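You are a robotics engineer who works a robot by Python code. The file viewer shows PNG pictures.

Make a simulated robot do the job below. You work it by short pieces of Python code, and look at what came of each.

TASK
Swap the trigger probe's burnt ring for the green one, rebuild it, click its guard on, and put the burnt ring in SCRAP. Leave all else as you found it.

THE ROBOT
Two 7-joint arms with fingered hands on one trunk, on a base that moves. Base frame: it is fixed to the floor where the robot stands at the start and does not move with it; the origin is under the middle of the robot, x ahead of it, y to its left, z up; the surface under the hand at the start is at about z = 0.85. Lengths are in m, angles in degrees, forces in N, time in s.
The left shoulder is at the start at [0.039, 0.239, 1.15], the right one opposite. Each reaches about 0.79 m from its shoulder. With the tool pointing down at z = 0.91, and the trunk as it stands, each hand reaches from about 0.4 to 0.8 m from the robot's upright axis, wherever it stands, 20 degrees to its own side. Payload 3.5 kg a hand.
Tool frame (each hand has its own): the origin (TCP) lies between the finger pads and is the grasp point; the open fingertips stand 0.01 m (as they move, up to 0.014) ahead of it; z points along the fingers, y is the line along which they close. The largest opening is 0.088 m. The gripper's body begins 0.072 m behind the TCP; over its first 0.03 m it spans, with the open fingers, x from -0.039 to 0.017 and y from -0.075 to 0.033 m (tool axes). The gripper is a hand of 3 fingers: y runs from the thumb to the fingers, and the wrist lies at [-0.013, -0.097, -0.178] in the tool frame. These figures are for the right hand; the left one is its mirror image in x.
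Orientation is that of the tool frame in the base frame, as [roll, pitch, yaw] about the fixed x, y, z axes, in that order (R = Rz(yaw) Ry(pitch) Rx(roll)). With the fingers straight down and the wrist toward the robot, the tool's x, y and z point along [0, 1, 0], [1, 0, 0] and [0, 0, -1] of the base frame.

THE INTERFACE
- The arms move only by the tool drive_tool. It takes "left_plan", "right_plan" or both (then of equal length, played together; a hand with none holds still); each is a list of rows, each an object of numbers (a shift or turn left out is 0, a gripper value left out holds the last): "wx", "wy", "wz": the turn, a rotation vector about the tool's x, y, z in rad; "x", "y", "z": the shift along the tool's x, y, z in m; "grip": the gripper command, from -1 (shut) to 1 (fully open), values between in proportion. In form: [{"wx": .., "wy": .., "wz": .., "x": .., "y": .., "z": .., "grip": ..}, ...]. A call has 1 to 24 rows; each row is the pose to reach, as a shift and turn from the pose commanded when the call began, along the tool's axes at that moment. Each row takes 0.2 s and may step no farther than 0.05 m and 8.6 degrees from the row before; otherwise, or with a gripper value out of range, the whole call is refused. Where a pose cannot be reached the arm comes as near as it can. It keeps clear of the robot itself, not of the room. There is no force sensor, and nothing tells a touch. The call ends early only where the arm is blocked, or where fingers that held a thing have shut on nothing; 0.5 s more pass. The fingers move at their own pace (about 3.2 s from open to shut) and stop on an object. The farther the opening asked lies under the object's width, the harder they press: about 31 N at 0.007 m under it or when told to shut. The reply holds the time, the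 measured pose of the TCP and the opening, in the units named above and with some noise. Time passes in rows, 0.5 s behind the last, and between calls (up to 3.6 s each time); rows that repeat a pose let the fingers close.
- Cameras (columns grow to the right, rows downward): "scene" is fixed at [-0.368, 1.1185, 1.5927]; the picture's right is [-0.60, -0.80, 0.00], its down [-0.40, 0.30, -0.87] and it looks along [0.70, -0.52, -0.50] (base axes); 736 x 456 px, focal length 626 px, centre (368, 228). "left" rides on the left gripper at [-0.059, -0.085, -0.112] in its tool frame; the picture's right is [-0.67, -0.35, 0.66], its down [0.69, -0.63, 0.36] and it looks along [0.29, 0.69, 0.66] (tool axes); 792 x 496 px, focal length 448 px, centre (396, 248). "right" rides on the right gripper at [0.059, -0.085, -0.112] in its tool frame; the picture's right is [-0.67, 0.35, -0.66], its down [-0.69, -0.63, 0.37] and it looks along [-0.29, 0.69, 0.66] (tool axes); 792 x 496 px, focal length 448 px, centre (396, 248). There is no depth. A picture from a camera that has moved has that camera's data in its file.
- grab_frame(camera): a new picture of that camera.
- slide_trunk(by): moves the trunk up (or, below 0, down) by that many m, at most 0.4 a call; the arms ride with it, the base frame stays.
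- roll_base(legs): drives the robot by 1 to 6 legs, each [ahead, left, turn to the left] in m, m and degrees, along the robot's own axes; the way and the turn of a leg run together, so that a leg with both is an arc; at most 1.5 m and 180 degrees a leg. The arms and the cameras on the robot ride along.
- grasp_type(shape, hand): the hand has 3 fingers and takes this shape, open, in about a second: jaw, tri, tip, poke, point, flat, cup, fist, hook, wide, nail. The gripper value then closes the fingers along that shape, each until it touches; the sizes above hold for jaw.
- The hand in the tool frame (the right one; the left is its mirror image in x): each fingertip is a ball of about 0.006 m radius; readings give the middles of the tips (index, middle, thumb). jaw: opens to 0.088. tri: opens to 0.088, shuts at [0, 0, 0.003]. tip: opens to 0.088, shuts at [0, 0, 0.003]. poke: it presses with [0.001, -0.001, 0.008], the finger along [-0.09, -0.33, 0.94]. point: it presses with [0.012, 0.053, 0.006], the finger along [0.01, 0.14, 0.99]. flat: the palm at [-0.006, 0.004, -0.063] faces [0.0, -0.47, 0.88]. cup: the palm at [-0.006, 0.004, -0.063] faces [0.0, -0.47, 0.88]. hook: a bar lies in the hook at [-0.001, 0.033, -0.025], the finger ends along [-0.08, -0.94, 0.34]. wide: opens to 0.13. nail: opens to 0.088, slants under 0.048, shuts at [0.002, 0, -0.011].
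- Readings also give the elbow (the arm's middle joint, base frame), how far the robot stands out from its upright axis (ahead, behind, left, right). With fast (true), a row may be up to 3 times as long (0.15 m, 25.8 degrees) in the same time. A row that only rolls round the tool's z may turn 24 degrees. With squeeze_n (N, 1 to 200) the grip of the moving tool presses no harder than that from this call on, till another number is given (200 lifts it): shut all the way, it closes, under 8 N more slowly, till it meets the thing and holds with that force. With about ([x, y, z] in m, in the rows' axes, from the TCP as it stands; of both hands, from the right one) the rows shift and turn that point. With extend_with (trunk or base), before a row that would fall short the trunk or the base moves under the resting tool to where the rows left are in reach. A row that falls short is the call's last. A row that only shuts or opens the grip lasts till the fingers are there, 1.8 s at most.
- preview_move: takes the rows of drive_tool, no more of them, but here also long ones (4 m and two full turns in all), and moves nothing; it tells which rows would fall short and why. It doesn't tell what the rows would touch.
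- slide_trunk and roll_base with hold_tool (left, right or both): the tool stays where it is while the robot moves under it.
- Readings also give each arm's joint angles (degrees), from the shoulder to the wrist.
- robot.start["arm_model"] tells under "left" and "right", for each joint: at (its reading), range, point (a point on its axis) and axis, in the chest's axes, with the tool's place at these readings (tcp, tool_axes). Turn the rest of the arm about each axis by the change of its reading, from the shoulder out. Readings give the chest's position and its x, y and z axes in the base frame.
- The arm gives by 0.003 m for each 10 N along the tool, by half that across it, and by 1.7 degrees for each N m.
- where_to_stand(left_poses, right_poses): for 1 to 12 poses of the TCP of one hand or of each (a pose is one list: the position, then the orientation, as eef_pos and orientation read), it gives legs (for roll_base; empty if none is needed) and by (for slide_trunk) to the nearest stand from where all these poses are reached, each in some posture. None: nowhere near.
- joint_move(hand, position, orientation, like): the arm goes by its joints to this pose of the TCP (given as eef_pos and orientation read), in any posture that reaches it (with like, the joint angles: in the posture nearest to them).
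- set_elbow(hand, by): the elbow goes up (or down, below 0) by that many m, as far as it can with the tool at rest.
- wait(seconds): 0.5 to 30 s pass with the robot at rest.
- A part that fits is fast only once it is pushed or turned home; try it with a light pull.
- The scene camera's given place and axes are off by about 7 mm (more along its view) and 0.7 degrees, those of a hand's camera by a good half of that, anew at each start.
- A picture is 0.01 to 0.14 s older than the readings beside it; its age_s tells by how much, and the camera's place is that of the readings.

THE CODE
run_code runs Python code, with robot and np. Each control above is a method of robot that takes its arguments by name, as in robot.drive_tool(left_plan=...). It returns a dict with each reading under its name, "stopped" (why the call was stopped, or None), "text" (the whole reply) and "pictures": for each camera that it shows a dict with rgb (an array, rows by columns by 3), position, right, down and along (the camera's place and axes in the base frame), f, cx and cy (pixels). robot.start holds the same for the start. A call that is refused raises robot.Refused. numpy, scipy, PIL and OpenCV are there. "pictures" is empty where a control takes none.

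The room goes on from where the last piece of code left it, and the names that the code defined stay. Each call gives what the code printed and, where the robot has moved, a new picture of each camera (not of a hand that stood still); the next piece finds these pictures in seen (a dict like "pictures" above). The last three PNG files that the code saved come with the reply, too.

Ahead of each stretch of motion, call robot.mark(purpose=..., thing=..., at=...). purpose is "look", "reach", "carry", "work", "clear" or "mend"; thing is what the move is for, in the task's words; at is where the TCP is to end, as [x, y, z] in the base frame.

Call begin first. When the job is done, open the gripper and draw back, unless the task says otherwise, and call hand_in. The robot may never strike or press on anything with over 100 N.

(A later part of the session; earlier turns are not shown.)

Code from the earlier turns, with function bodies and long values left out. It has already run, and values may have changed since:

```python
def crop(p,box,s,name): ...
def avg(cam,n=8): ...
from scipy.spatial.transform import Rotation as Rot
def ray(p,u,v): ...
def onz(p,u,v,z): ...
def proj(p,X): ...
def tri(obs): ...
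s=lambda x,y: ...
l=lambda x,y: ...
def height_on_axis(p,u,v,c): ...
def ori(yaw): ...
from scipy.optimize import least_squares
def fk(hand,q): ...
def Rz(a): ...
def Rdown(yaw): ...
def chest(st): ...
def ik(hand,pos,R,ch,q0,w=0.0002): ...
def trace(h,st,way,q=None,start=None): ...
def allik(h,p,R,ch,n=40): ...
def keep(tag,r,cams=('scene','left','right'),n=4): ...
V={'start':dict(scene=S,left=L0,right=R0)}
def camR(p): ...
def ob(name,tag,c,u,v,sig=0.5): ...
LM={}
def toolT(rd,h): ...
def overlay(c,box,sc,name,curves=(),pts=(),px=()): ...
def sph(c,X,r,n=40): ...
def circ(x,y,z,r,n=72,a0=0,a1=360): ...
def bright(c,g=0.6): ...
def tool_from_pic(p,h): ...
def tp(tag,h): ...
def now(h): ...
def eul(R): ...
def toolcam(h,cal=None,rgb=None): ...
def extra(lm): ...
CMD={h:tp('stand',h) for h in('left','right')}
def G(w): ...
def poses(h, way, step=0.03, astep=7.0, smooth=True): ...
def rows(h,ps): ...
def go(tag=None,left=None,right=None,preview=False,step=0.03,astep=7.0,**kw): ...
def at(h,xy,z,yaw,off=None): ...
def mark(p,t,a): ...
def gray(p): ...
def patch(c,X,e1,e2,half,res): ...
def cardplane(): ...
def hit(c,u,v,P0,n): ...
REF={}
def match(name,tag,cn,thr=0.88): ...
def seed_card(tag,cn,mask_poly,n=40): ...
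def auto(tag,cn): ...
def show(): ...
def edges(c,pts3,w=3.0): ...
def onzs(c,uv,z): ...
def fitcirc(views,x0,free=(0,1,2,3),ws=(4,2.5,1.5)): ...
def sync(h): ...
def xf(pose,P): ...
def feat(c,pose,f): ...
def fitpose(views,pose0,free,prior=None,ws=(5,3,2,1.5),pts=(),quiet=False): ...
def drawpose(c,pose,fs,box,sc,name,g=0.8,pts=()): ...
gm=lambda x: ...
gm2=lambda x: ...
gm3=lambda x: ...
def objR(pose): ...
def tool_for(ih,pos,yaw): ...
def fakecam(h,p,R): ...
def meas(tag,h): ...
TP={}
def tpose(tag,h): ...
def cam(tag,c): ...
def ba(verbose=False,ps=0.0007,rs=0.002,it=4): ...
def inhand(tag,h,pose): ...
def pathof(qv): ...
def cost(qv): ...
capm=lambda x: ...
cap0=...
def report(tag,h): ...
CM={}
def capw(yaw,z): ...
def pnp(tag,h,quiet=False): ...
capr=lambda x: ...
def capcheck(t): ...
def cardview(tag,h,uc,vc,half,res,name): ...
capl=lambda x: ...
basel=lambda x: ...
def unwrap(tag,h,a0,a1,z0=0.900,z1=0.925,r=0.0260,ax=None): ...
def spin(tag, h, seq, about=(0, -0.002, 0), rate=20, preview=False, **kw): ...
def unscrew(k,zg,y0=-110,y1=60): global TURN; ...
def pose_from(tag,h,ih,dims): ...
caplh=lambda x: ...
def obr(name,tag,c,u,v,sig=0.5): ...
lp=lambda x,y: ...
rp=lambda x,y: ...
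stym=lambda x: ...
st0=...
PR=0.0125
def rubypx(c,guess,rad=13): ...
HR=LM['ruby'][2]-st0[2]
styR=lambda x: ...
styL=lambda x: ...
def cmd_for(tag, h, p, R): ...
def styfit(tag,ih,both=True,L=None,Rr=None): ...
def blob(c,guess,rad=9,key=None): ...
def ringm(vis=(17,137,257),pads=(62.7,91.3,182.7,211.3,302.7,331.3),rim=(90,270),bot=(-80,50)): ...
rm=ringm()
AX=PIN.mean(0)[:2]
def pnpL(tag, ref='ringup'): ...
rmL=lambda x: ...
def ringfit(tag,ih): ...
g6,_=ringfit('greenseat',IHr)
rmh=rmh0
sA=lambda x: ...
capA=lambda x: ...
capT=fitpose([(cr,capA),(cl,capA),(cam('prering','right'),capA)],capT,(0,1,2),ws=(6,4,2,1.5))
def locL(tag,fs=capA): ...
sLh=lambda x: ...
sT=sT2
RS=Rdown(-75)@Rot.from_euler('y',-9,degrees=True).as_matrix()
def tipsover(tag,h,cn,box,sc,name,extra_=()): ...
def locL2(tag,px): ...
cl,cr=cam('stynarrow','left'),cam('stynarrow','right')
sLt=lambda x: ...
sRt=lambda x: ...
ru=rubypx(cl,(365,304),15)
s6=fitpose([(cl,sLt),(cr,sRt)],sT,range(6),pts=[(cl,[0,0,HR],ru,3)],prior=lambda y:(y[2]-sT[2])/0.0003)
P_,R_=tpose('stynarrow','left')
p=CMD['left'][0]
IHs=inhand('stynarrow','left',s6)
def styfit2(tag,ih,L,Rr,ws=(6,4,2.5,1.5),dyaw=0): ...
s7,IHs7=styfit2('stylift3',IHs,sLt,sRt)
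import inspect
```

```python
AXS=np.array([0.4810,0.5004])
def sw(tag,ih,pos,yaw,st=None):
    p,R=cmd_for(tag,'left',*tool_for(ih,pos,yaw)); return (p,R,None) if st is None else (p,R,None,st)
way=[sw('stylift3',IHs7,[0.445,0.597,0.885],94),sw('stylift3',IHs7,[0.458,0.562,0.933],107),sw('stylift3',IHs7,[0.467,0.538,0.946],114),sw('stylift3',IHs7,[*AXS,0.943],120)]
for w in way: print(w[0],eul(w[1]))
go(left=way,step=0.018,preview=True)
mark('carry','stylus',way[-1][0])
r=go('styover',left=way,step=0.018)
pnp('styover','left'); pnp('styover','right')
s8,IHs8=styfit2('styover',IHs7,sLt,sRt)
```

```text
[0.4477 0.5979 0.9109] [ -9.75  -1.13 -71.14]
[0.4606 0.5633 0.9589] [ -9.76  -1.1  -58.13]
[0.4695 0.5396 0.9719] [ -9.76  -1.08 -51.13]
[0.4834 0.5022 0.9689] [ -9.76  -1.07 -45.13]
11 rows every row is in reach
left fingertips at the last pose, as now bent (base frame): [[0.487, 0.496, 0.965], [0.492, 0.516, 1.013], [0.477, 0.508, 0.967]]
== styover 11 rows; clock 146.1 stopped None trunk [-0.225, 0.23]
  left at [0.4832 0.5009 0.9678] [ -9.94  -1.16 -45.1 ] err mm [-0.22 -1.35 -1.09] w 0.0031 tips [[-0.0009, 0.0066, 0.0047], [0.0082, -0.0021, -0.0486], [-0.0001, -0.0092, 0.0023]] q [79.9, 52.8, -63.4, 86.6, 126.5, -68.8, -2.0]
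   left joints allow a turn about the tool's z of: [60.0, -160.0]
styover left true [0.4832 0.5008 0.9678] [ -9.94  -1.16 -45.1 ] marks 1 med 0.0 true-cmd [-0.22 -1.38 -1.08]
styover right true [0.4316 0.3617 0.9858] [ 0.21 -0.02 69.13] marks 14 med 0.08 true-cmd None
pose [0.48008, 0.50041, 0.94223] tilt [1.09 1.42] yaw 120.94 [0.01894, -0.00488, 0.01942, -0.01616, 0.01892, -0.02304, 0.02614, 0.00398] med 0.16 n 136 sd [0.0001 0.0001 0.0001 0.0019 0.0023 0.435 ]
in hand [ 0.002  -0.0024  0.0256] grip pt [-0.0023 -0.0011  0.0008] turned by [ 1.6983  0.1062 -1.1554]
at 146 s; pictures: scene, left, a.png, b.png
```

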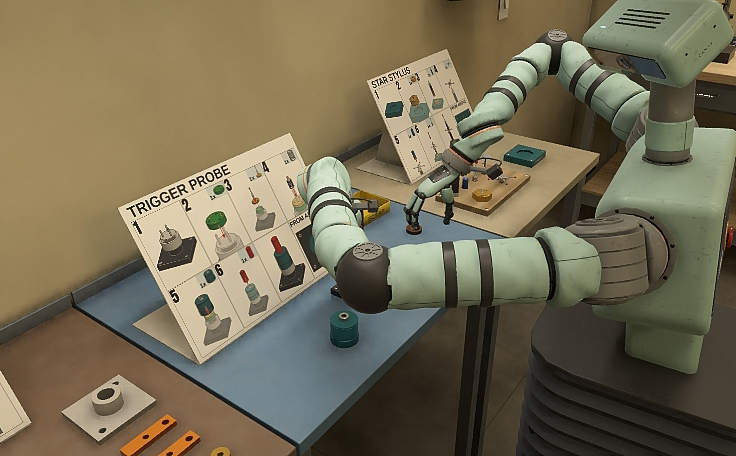

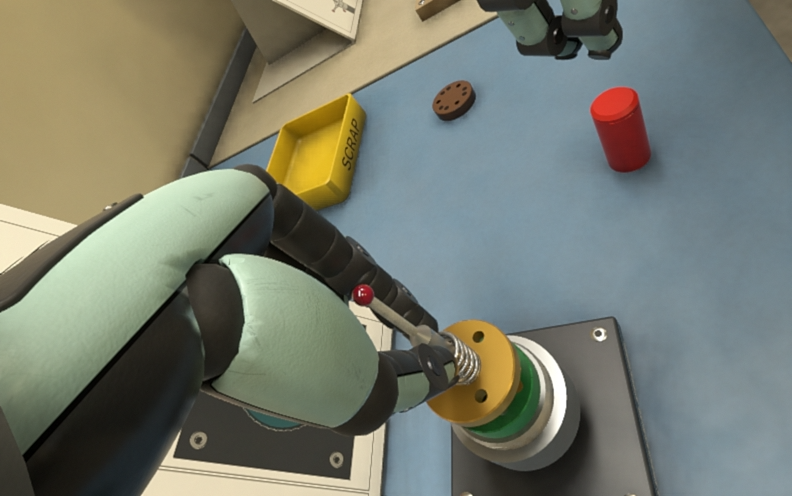

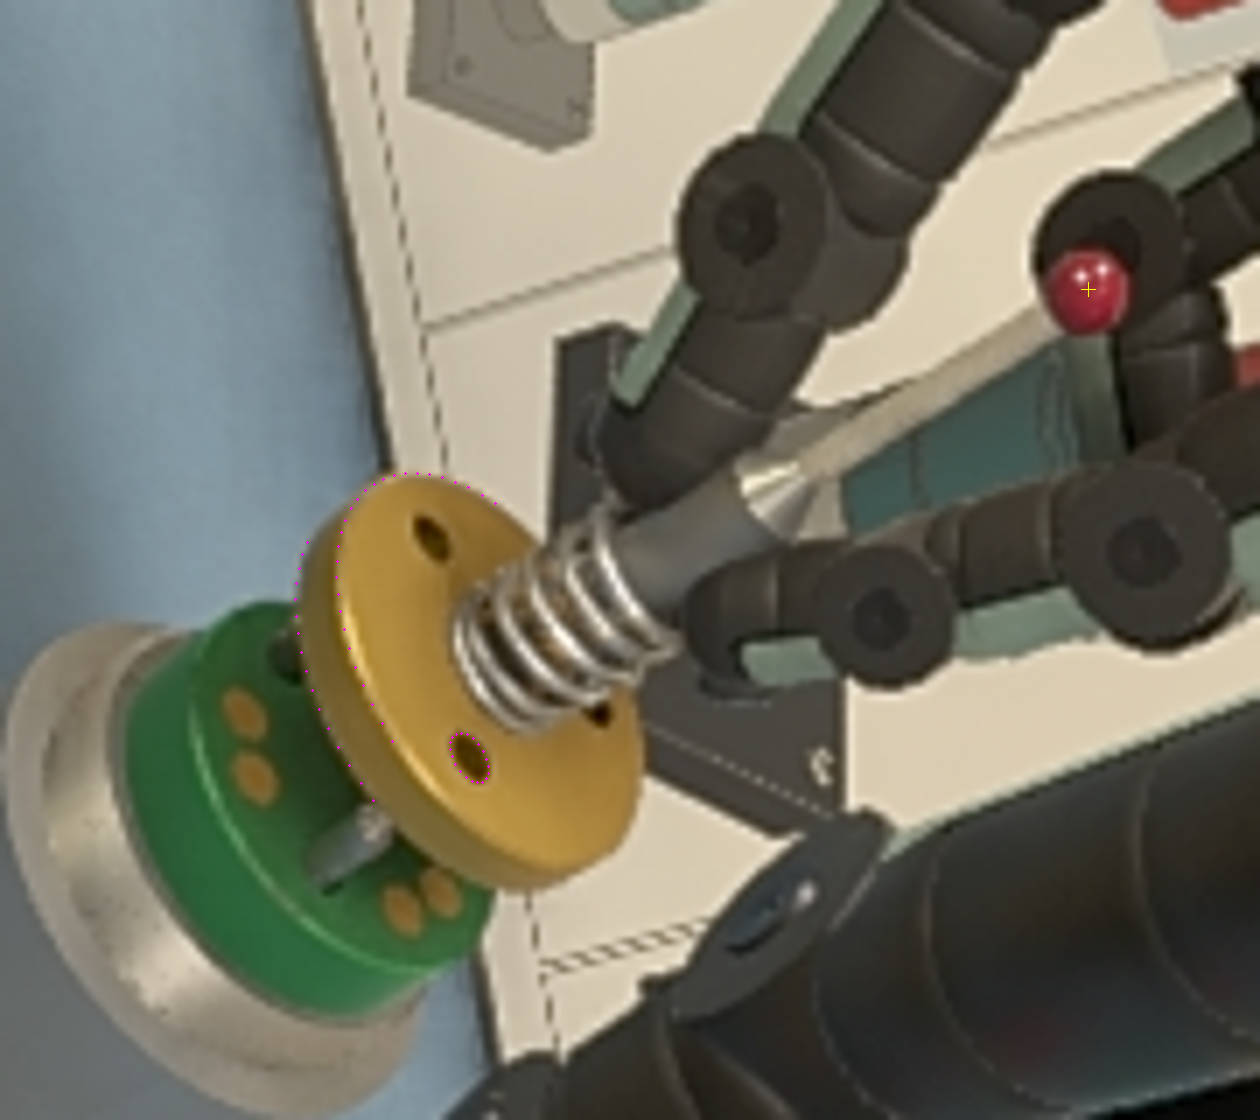

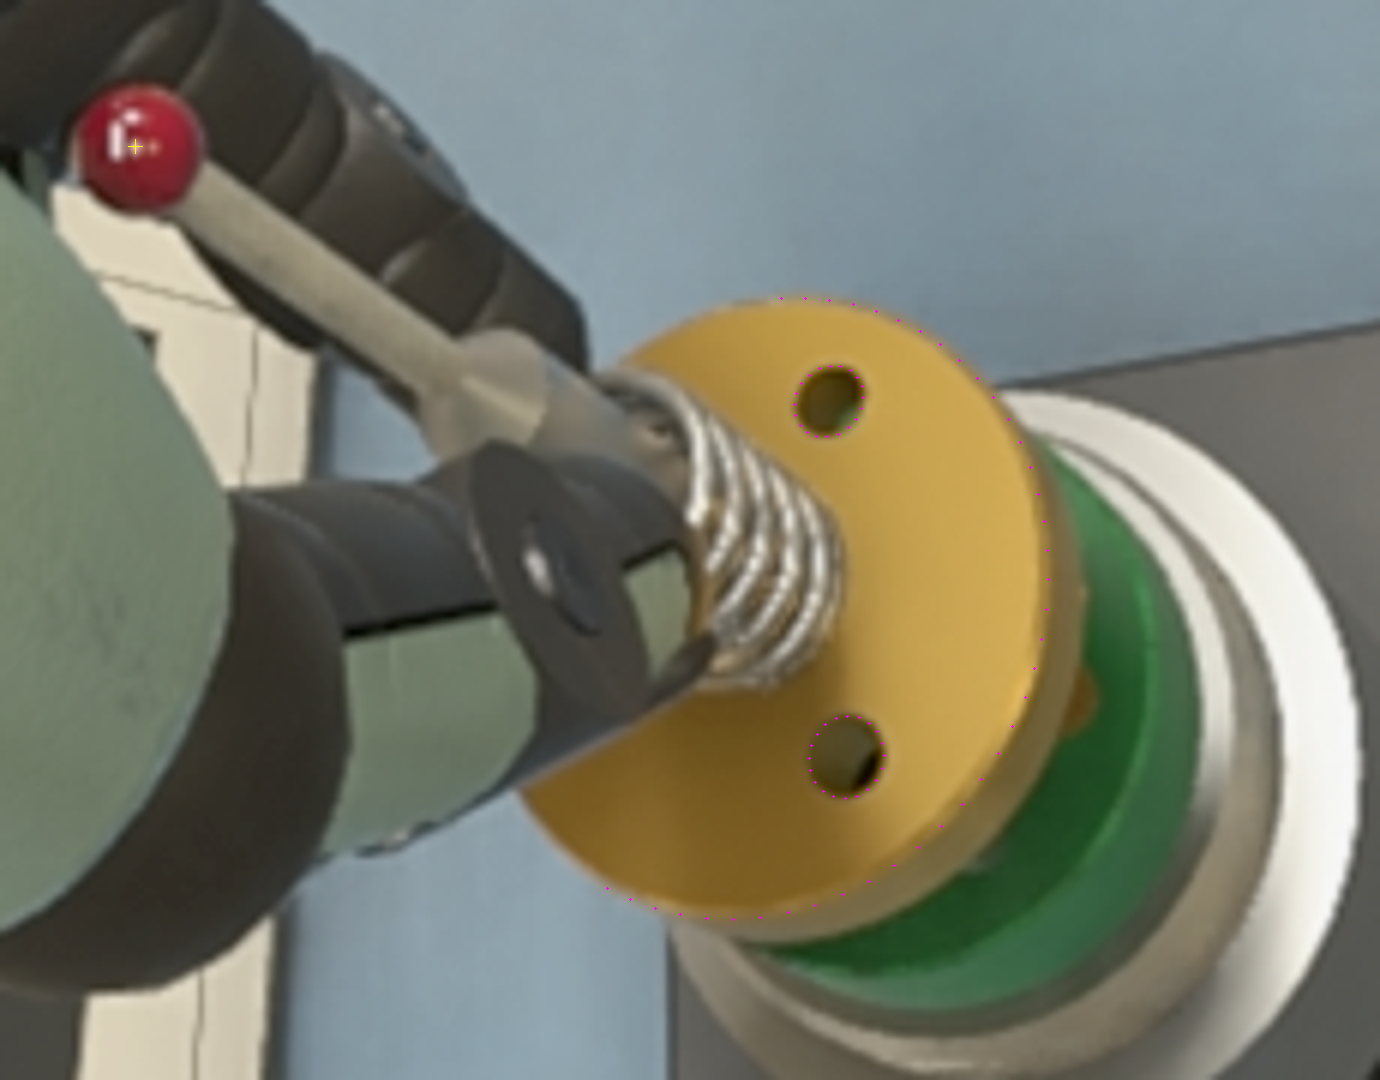

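```python
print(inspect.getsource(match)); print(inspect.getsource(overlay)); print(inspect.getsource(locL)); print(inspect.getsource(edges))
for n in LM: print(n,LM[n],np.round(proj(cam('styover','left'),LM[n]),1), n in REF)
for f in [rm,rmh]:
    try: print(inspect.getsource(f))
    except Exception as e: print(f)
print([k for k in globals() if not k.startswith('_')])
```

```text
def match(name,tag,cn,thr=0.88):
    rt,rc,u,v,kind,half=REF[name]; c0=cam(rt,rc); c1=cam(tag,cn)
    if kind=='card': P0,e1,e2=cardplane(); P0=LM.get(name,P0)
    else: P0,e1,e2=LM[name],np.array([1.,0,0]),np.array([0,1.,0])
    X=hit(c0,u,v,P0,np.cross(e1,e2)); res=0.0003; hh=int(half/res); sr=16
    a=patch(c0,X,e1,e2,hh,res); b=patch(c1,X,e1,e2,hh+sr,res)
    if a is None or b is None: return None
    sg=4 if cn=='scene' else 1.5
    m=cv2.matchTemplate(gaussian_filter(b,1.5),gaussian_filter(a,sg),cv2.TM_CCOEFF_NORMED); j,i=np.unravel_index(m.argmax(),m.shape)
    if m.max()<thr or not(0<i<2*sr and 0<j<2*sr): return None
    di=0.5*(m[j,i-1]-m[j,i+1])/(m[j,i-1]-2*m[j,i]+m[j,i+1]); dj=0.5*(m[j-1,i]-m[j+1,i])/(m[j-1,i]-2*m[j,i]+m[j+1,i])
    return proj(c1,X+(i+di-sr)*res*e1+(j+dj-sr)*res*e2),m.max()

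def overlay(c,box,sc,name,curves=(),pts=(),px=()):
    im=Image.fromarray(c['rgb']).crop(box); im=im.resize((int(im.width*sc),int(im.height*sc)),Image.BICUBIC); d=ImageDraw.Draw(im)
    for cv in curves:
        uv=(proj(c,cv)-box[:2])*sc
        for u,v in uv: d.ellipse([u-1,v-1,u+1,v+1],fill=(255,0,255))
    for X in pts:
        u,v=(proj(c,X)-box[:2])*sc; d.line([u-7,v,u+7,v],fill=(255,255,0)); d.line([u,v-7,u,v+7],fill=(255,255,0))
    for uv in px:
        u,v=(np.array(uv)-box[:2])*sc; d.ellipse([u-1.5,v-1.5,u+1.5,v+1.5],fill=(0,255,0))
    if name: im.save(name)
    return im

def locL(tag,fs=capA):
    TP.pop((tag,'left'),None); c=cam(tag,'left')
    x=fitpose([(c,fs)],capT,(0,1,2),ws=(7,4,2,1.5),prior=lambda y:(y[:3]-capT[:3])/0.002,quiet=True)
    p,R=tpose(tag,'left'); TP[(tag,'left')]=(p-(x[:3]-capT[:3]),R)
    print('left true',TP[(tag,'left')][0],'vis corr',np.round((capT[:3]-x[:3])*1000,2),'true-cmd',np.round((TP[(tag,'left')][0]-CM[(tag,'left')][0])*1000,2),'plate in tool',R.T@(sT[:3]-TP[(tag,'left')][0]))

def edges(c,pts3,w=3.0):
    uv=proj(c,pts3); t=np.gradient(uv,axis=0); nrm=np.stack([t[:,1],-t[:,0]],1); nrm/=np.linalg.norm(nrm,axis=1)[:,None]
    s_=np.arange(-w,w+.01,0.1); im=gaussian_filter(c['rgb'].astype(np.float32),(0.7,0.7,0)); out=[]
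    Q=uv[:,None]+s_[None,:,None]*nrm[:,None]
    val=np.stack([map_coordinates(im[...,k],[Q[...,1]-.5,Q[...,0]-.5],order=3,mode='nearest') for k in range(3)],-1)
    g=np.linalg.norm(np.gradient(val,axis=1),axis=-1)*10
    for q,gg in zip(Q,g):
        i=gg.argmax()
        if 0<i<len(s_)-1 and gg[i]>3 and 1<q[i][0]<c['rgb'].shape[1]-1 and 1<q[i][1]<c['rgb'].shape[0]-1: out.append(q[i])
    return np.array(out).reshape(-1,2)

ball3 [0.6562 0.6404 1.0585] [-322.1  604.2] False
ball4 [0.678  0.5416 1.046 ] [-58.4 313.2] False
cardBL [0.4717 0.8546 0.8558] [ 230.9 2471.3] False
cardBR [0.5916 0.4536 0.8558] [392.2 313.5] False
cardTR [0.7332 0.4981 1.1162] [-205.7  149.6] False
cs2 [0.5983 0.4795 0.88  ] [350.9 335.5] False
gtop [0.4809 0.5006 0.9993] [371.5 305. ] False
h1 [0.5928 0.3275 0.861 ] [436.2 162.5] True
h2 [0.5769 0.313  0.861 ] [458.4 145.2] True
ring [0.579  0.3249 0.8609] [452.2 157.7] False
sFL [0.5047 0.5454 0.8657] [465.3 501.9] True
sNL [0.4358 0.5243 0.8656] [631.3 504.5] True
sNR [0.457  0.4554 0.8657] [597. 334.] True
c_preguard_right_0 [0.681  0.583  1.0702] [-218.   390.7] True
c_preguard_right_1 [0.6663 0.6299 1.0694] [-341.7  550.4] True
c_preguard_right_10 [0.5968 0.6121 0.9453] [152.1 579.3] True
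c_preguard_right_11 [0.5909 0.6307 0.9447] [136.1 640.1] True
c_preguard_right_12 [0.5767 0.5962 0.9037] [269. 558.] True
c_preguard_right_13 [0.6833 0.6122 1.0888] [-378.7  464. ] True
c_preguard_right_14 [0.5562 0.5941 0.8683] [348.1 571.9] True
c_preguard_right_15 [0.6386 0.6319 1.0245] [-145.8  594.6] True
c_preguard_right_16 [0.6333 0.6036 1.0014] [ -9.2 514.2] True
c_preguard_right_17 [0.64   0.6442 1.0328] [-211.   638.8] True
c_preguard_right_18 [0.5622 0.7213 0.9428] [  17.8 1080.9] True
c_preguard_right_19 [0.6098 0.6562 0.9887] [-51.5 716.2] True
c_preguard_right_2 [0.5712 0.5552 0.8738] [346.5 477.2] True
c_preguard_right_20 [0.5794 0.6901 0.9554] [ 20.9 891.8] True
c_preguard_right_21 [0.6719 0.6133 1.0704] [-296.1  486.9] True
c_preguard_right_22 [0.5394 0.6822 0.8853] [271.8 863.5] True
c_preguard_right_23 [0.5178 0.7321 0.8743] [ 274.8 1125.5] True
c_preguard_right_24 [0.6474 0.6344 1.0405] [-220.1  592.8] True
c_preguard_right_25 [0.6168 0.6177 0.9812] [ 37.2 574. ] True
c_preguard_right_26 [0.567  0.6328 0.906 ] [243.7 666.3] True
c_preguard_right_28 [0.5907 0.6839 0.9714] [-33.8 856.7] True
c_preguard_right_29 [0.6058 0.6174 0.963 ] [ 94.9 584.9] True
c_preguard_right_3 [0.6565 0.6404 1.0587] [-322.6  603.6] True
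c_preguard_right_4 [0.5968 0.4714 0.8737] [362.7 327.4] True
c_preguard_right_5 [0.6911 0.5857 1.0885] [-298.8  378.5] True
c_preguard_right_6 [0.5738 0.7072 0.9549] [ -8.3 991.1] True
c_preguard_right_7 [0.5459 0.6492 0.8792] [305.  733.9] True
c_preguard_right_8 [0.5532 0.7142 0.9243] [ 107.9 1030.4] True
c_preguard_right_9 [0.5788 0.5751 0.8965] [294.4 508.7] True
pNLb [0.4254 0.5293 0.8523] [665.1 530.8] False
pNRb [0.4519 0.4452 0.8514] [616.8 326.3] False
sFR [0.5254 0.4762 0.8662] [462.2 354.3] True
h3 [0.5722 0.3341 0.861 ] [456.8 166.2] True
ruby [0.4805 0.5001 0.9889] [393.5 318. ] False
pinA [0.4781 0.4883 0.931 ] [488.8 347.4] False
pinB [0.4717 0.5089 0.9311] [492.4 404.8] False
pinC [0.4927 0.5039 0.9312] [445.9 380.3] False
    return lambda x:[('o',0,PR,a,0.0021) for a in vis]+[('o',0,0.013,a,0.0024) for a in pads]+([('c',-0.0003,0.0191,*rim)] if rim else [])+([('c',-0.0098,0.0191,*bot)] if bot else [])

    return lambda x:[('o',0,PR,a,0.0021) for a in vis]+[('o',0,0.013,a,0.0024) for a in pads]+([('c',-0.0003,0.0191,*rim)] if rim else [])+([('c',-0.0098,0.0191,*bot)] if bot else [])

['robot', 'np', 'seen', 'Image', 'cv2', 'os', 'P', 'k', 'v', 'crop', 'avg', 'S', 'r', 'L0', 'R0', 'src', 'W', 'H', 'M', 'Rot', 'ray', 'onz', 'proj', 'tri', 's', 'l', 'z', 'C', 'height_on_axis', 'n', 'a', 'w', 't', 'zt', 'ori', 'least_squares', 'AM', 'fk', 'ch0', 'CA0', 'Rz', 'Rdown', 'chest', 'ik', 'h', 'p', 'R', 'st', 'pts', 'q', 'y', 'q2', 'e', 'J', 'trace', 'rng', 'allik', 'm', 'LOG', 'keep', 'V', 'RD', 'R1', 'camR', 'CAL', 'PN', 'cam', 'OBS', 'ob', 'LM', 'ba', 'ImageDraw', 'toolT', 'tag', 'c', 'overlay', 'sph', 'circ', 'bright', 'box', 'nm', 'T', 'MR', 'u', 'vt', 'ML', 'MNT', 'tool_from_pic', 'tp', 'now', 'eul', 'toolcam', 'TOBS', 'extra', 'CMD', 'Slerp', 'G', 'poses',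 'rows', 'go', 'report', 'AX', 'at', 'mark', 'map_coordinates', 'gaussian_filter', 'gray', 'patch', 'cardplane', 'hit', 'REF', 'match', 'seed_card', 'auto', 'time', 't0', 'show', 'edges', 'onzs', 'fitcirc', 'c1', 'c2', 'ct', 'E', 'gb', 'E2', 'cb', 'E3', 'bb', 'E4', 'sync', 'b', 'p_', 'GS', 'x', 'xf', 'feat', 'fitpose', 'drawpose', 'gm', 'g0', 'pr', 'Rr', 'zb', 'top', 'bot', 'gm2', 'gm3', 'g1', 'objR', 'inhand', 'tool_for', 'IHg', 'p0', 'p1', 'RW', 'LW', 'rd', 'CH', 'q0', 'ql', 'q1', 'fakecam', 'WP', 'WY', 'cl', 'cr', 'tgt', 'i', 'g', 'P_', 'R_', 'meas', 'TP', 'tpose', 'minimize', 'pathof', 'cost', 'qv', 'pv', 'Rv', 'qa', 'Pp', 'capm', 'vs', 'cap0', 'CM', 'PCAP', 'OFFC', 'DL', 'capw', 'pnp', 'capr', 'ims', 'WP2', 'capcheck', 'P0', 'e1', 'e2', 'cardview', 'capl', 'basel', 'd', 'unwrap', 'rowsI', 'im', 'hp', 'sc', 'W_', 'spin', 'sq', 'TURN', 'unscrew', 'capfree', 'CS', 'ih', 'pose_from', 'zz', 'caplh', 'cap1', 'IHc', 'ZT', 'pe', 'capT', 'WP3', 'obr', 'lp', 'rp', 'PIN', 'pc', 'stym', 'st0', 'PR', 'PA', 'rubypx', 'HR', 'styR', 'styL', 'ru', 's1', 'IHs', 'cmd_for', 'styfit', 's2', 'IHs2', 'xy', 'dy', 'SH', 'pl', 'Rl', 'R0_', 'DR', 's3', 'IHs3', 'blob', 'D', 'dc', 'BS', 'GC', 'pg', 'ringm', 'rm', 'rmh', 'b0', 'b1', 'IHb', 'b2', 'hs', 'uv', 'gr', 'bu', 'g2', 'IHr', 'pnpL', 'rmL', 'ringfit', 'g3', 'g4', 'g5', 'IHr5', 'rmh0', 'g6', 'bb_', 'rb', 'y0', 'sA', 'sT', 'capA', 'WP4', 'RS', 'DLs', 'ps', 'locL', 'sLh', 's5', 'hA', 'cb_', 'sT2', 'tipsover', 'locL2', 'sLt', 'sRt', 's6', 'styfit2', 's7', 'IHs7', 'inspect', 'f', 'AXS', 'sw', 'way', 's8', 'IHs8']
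at 146 s; pictures: none, as the robot has not moved
```

```python
print(g6, cap0)
tag='styover'
cl,cr=cam(tag,'left'),cam(tag,'right')
rg=np.array([0.4810,0.5004,0.9223,0,0,0.])
fl=[('c',-0.0003,0.0191,-50,45),('c',0.9045-0.9223,0.0255,-80,80)]
fr=[('c',-0.0003,0.0191,-90,70),('c',-0.0098,0.0191,-70,70),('c',0.9045-0.9223,0.0255,-90,90)]
drawpose(cl,rg,fl,(420,300,660,496),5,'a.png',pts=[LM[n] for n in('sNR','sFL','sNL','pinA','pinB','pinC')])
drawpose(cr,rg,fr,(340,110,470,250),8,'b.png',pts=[LM[n] for n in('pinA','pinB','pinC')])
print([(n,match(n,tag,'left')) for n in REF if n in LM and match(n,tag,'left')])
```

```text
[ 0.4818  0.5004  0.9223 -0.0105 -0.0073 -0.1579] [ 0.4805  0.4998  0.9513  0.      0.      0.      0.0255  0.0079  0.009  -0.0466  0.0257  0.0255 -0.0678  0.0259  0.005 ]
[('sNR', (array([596.9707, 333.9585]), np.float32(0.9297989)))]
at 146 s; pictures: a.png, b.png
```

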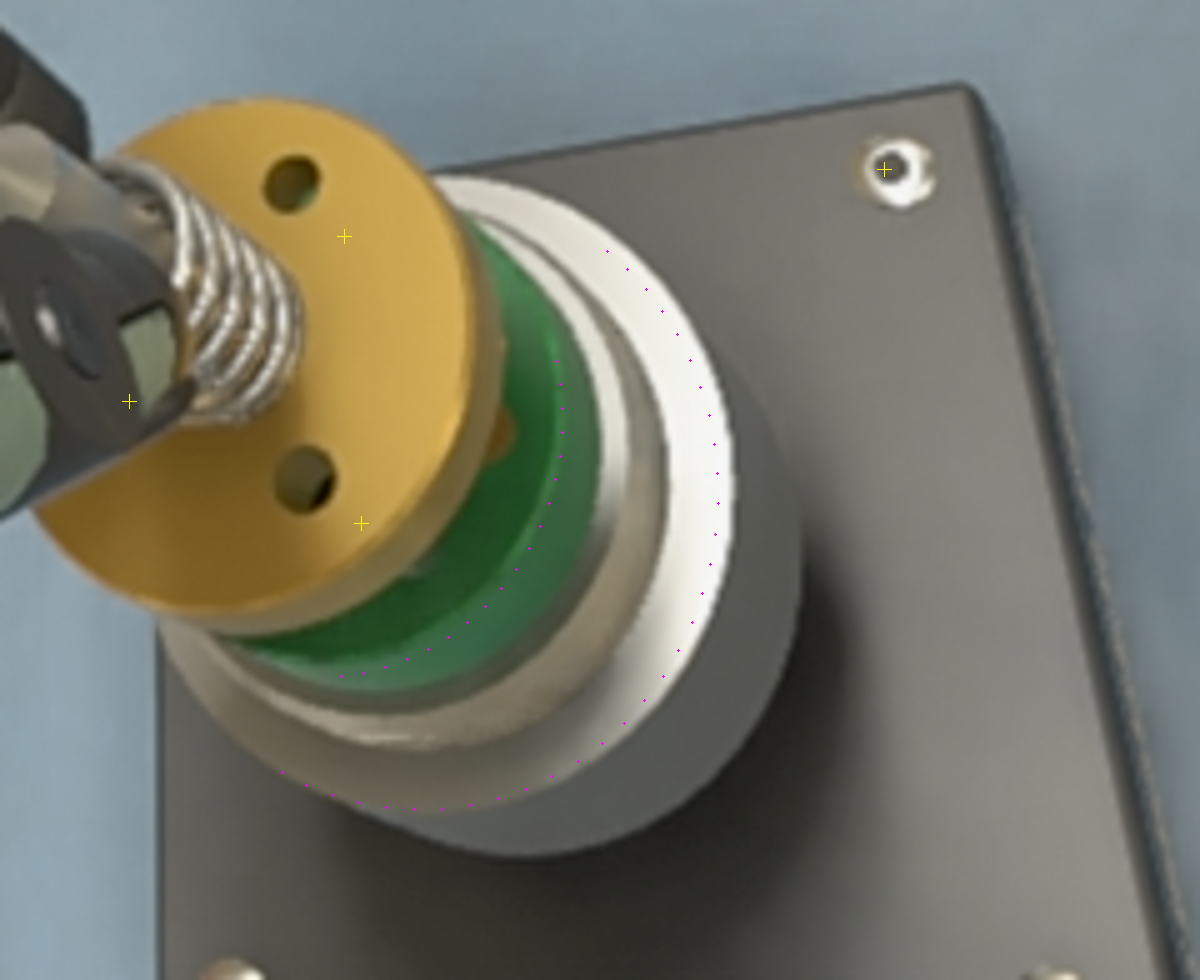

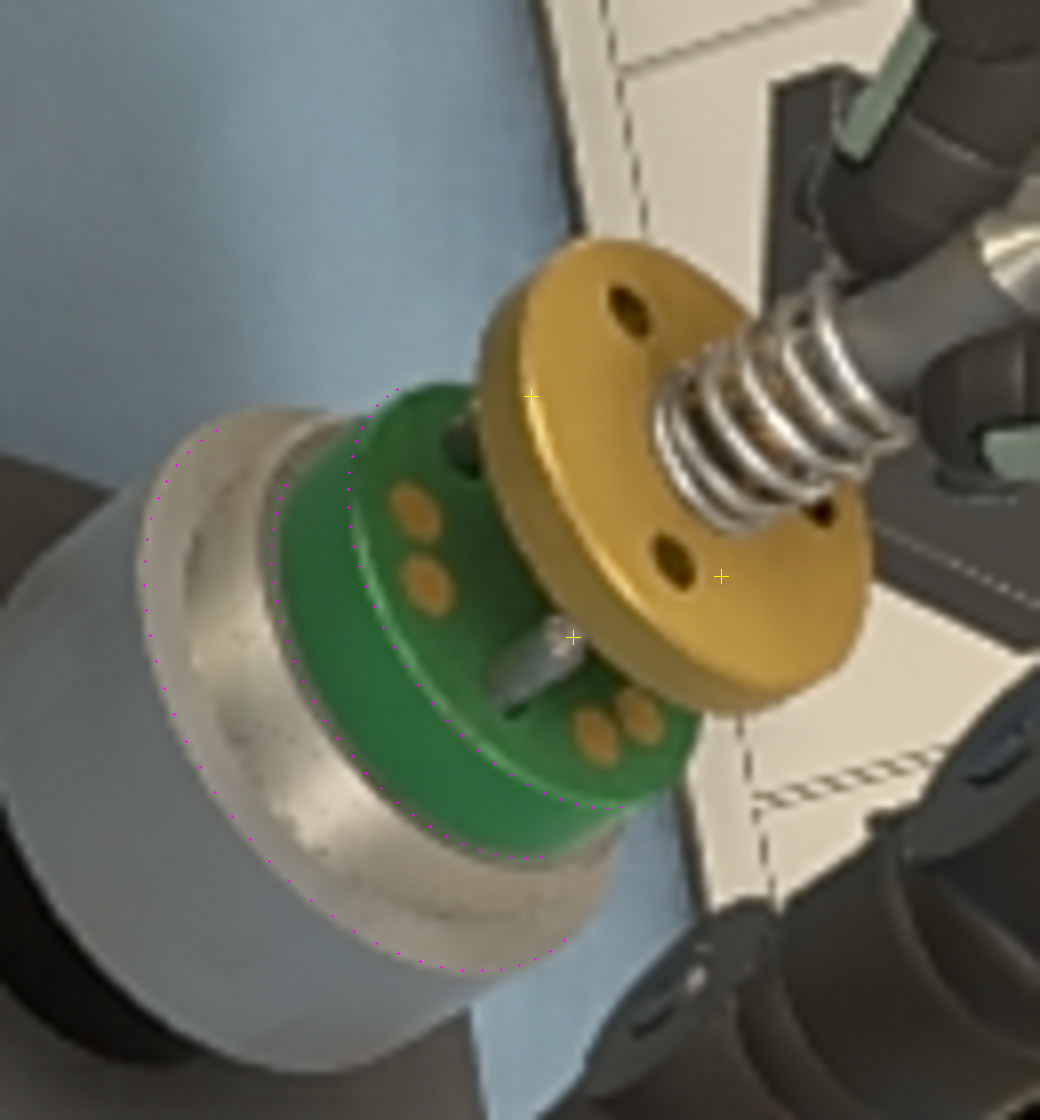

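```python
def locB(tag,fl=[('c',0.9045-0.9223,0.0259,-75,100),('c',0.8835-0.9223,0.0259,-50,30)],draw=True):
    TP.pop((tag,'left'),None); c=cam(tag,'left'); b=np.array([0.4808,0.5002,0.9223,0,0,0.])
    x=fitpose([(c,fl)],b,(0,1,2),ws=(7,4,2,1.5),prior=lambda y:(y[:3]-b[:3])/0.002)
    p,R=tpose(tag,'left'); TP[(tag,'left')]=(p-(x[:3]-b[:3]),R)
    print('left true',TP[(tag,'left')][0],'true-cmd',np.round((TP[(tag,'left')][0]-CM[(tag,'left')][0])*1000,2))
    if draw: drawpose(cam(tag,'left'),b,fl+[('c',-0.0003,0.0191,-50,45)],(420,300,660,496),5,'c.png',pts=[LM[n] for n in('sNR','sFL','sNL','pinA','pinB','pinC')])
locB('styover')
s8,IHs8=styfit2('styover',IHs7,sLt,sRt)
# right camera alone
xr=fitpose([(cam('styover','right'),sA)],s8,(0,1,2,5),ws=(2,1.5))
```

```text
pose [0.48001, 0.5002, 0.92346] tilt [0. 0.] yaw 0.0 [] med 0.09 n 53 sd [0.0003 0.0002 0.001 ]
left true [0.484  0.5008 0.9666] true-cmd [ 0.56 -1.36 -2.25]
pose [0.48043, 0.50064, 0.94197] tilt [1.  1.1] yaw 120.81 [0.01894, -0.00488, 0.01942, -0.01616, 0.01892, -0.02304, 0.02614, 0.00398] med 0.22 n 136 sd [0.0001 0.0001 0.0001 0.002  0.0023 0.4666]
in hand [ 0.0016 -0.0028  0.0247] grip pt [-0.0027 -0.0017 -0.0001] turned by [ 1.4276  0.2583 -0.9766]
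pose [0.48052, 0.50107, 0.94179] tilt [1.  1.1] yaw 120.96 [0.01894, -0.00488, 0.01942, -0.01616, 0.01892, -0.02304, 0.02614, 0.00398] med 0.17 n 141 sd [0.0007 0.001  0.0008 0.8377]
at 146 s; pictures: c.png, a.png, b.png
```

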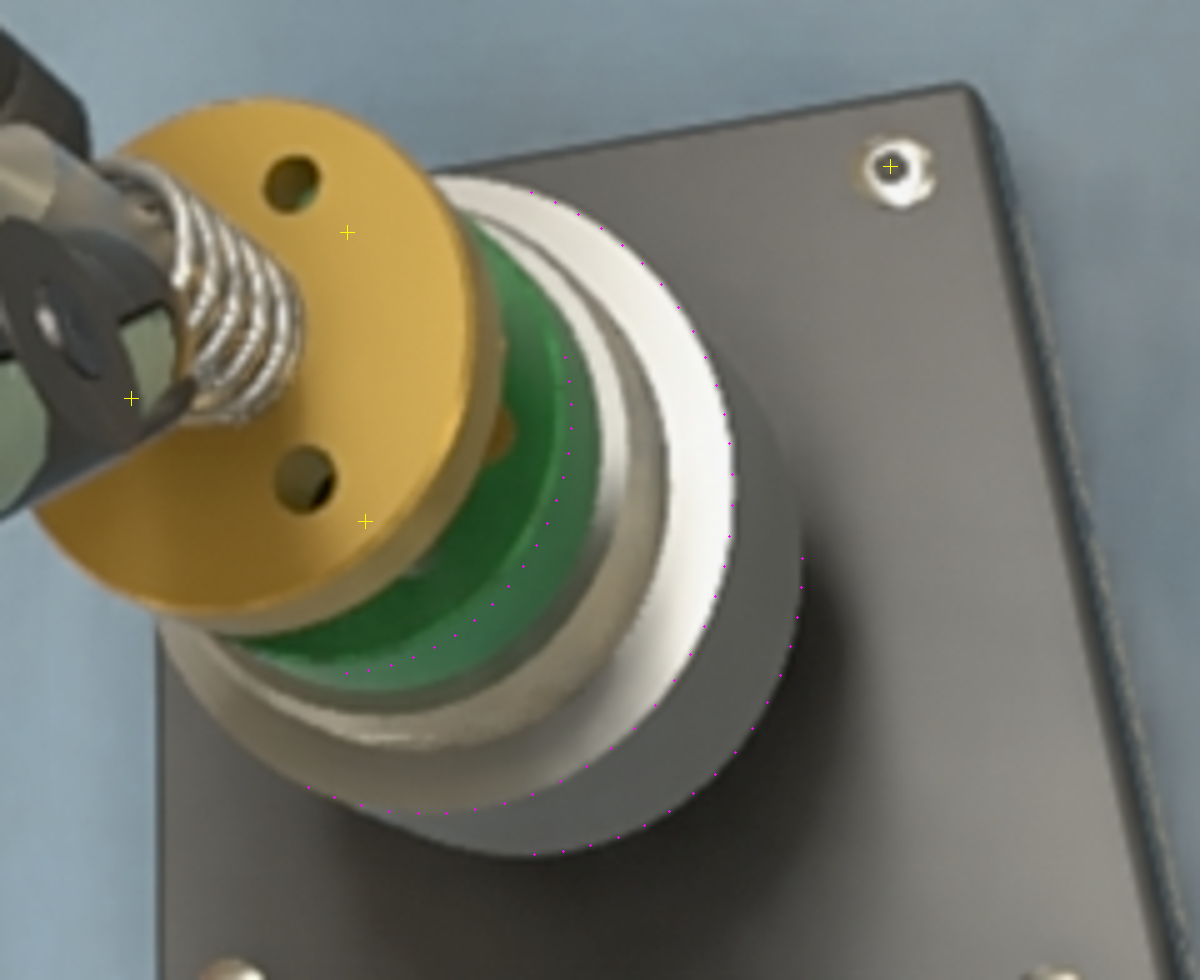

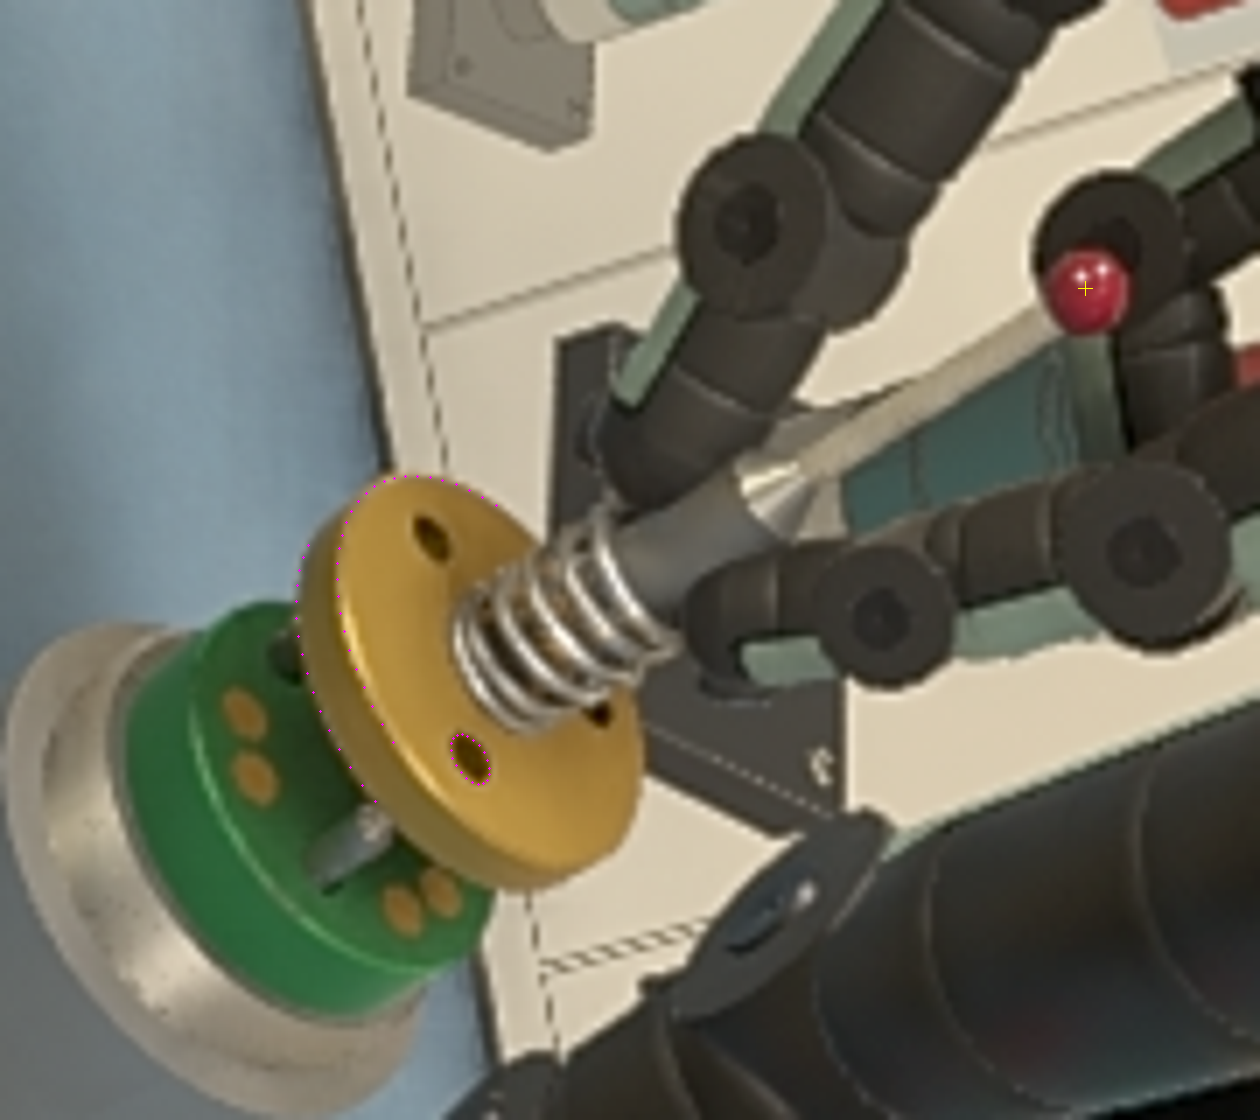

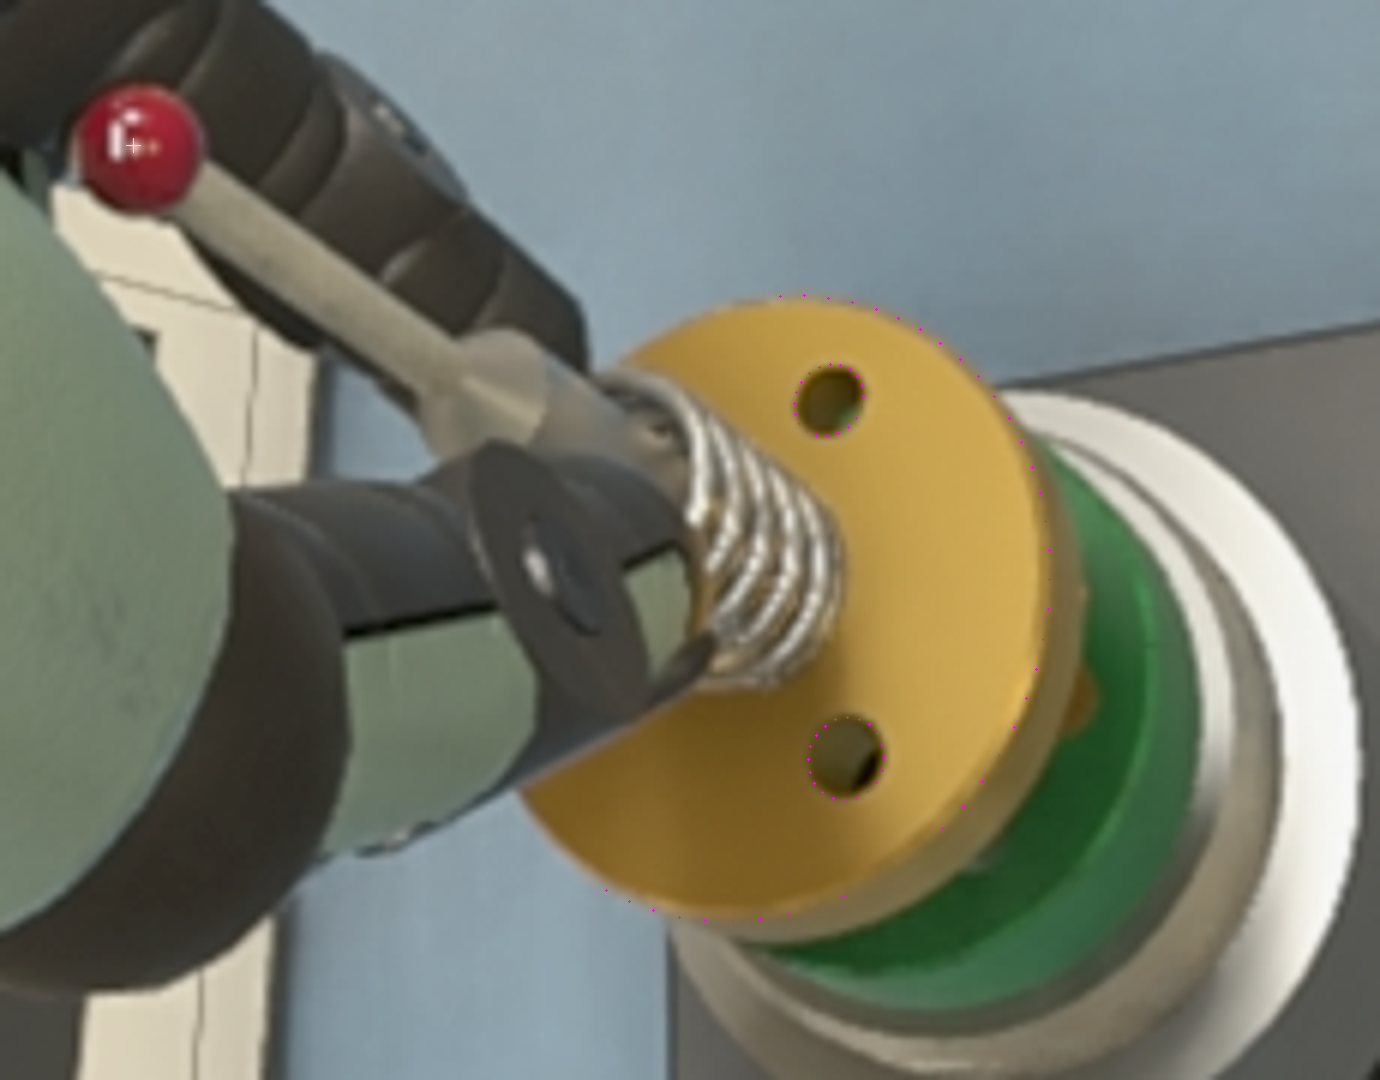

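```python
T_=[0.4810,0.5004]
way=[sw('styover',IHs8,[*T_,0.9385],120,0.002),sw('styover',IHs8,[*T_,0.9335],120,0.0013)]
mark('carry','stylus',sw('styover',IHs8,[*T_,0.9275],120)[0])
r=go('styon1',left=way)
pnp('styon1','right'); locB('styon1',draw=False)
s9,IHs9=styfit2('styon1',IHs8,sLt,sRt)
```

```text
== styon1 6 rows; clock 147.6 stopped None trunk [-0.225, 0.23]
  left at [0.4831 0.5025 0.9598] [ -9.85  -2.6  -46.02] err mm [-0.4   0.15 -0.69] w 0.0031 tips [[-0.0009, 0.0066, 0.0047], [0.0082, -0.0021, -0.0486], [-0.0001, -0.0092, 0.0023]] q [78.0, 52.6, -62.4, 86.4, 126.5, -67.8, -4.8]
   left joints allow a turn about the tool's z of: [60.0, -160.0]
styon1 right true [0.4316 0.3617 0.9859] [ 0.22 -0.02 69.11] marks 13 med 0.09 true-cmd None
pose [0.47999, 0.50087, 0.92318] tilt [0. 0.] yaw 0.0 [] med 0.1 n 53 sd [0.0003 0.0002 0.001 ]
left true [0.4839 0.5018 0.9589] true-cmd [ 0.41 -0.53 -1.57]
pose [0.4808, 0.50098, 0.93394] tilt [-0.4   0.54] yaw 120.01 [0.01894, -0.00488, 0.01942, -0.01616, 0.01892, -0.02304, 0.02614, 0.00398] med 0.21 n 131 sd [0.0001 0.0001 0.0001 0.002  0.0024 0.4887]
in hand [ 0.0015 -0.0027  0.025 ] grip pt [-0.0026 -0.0015  0.0001] turned by [ 0.0155 -0.6712 -0.1565]
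at 148 s; pictures: scene, left, a.png, b.png
```

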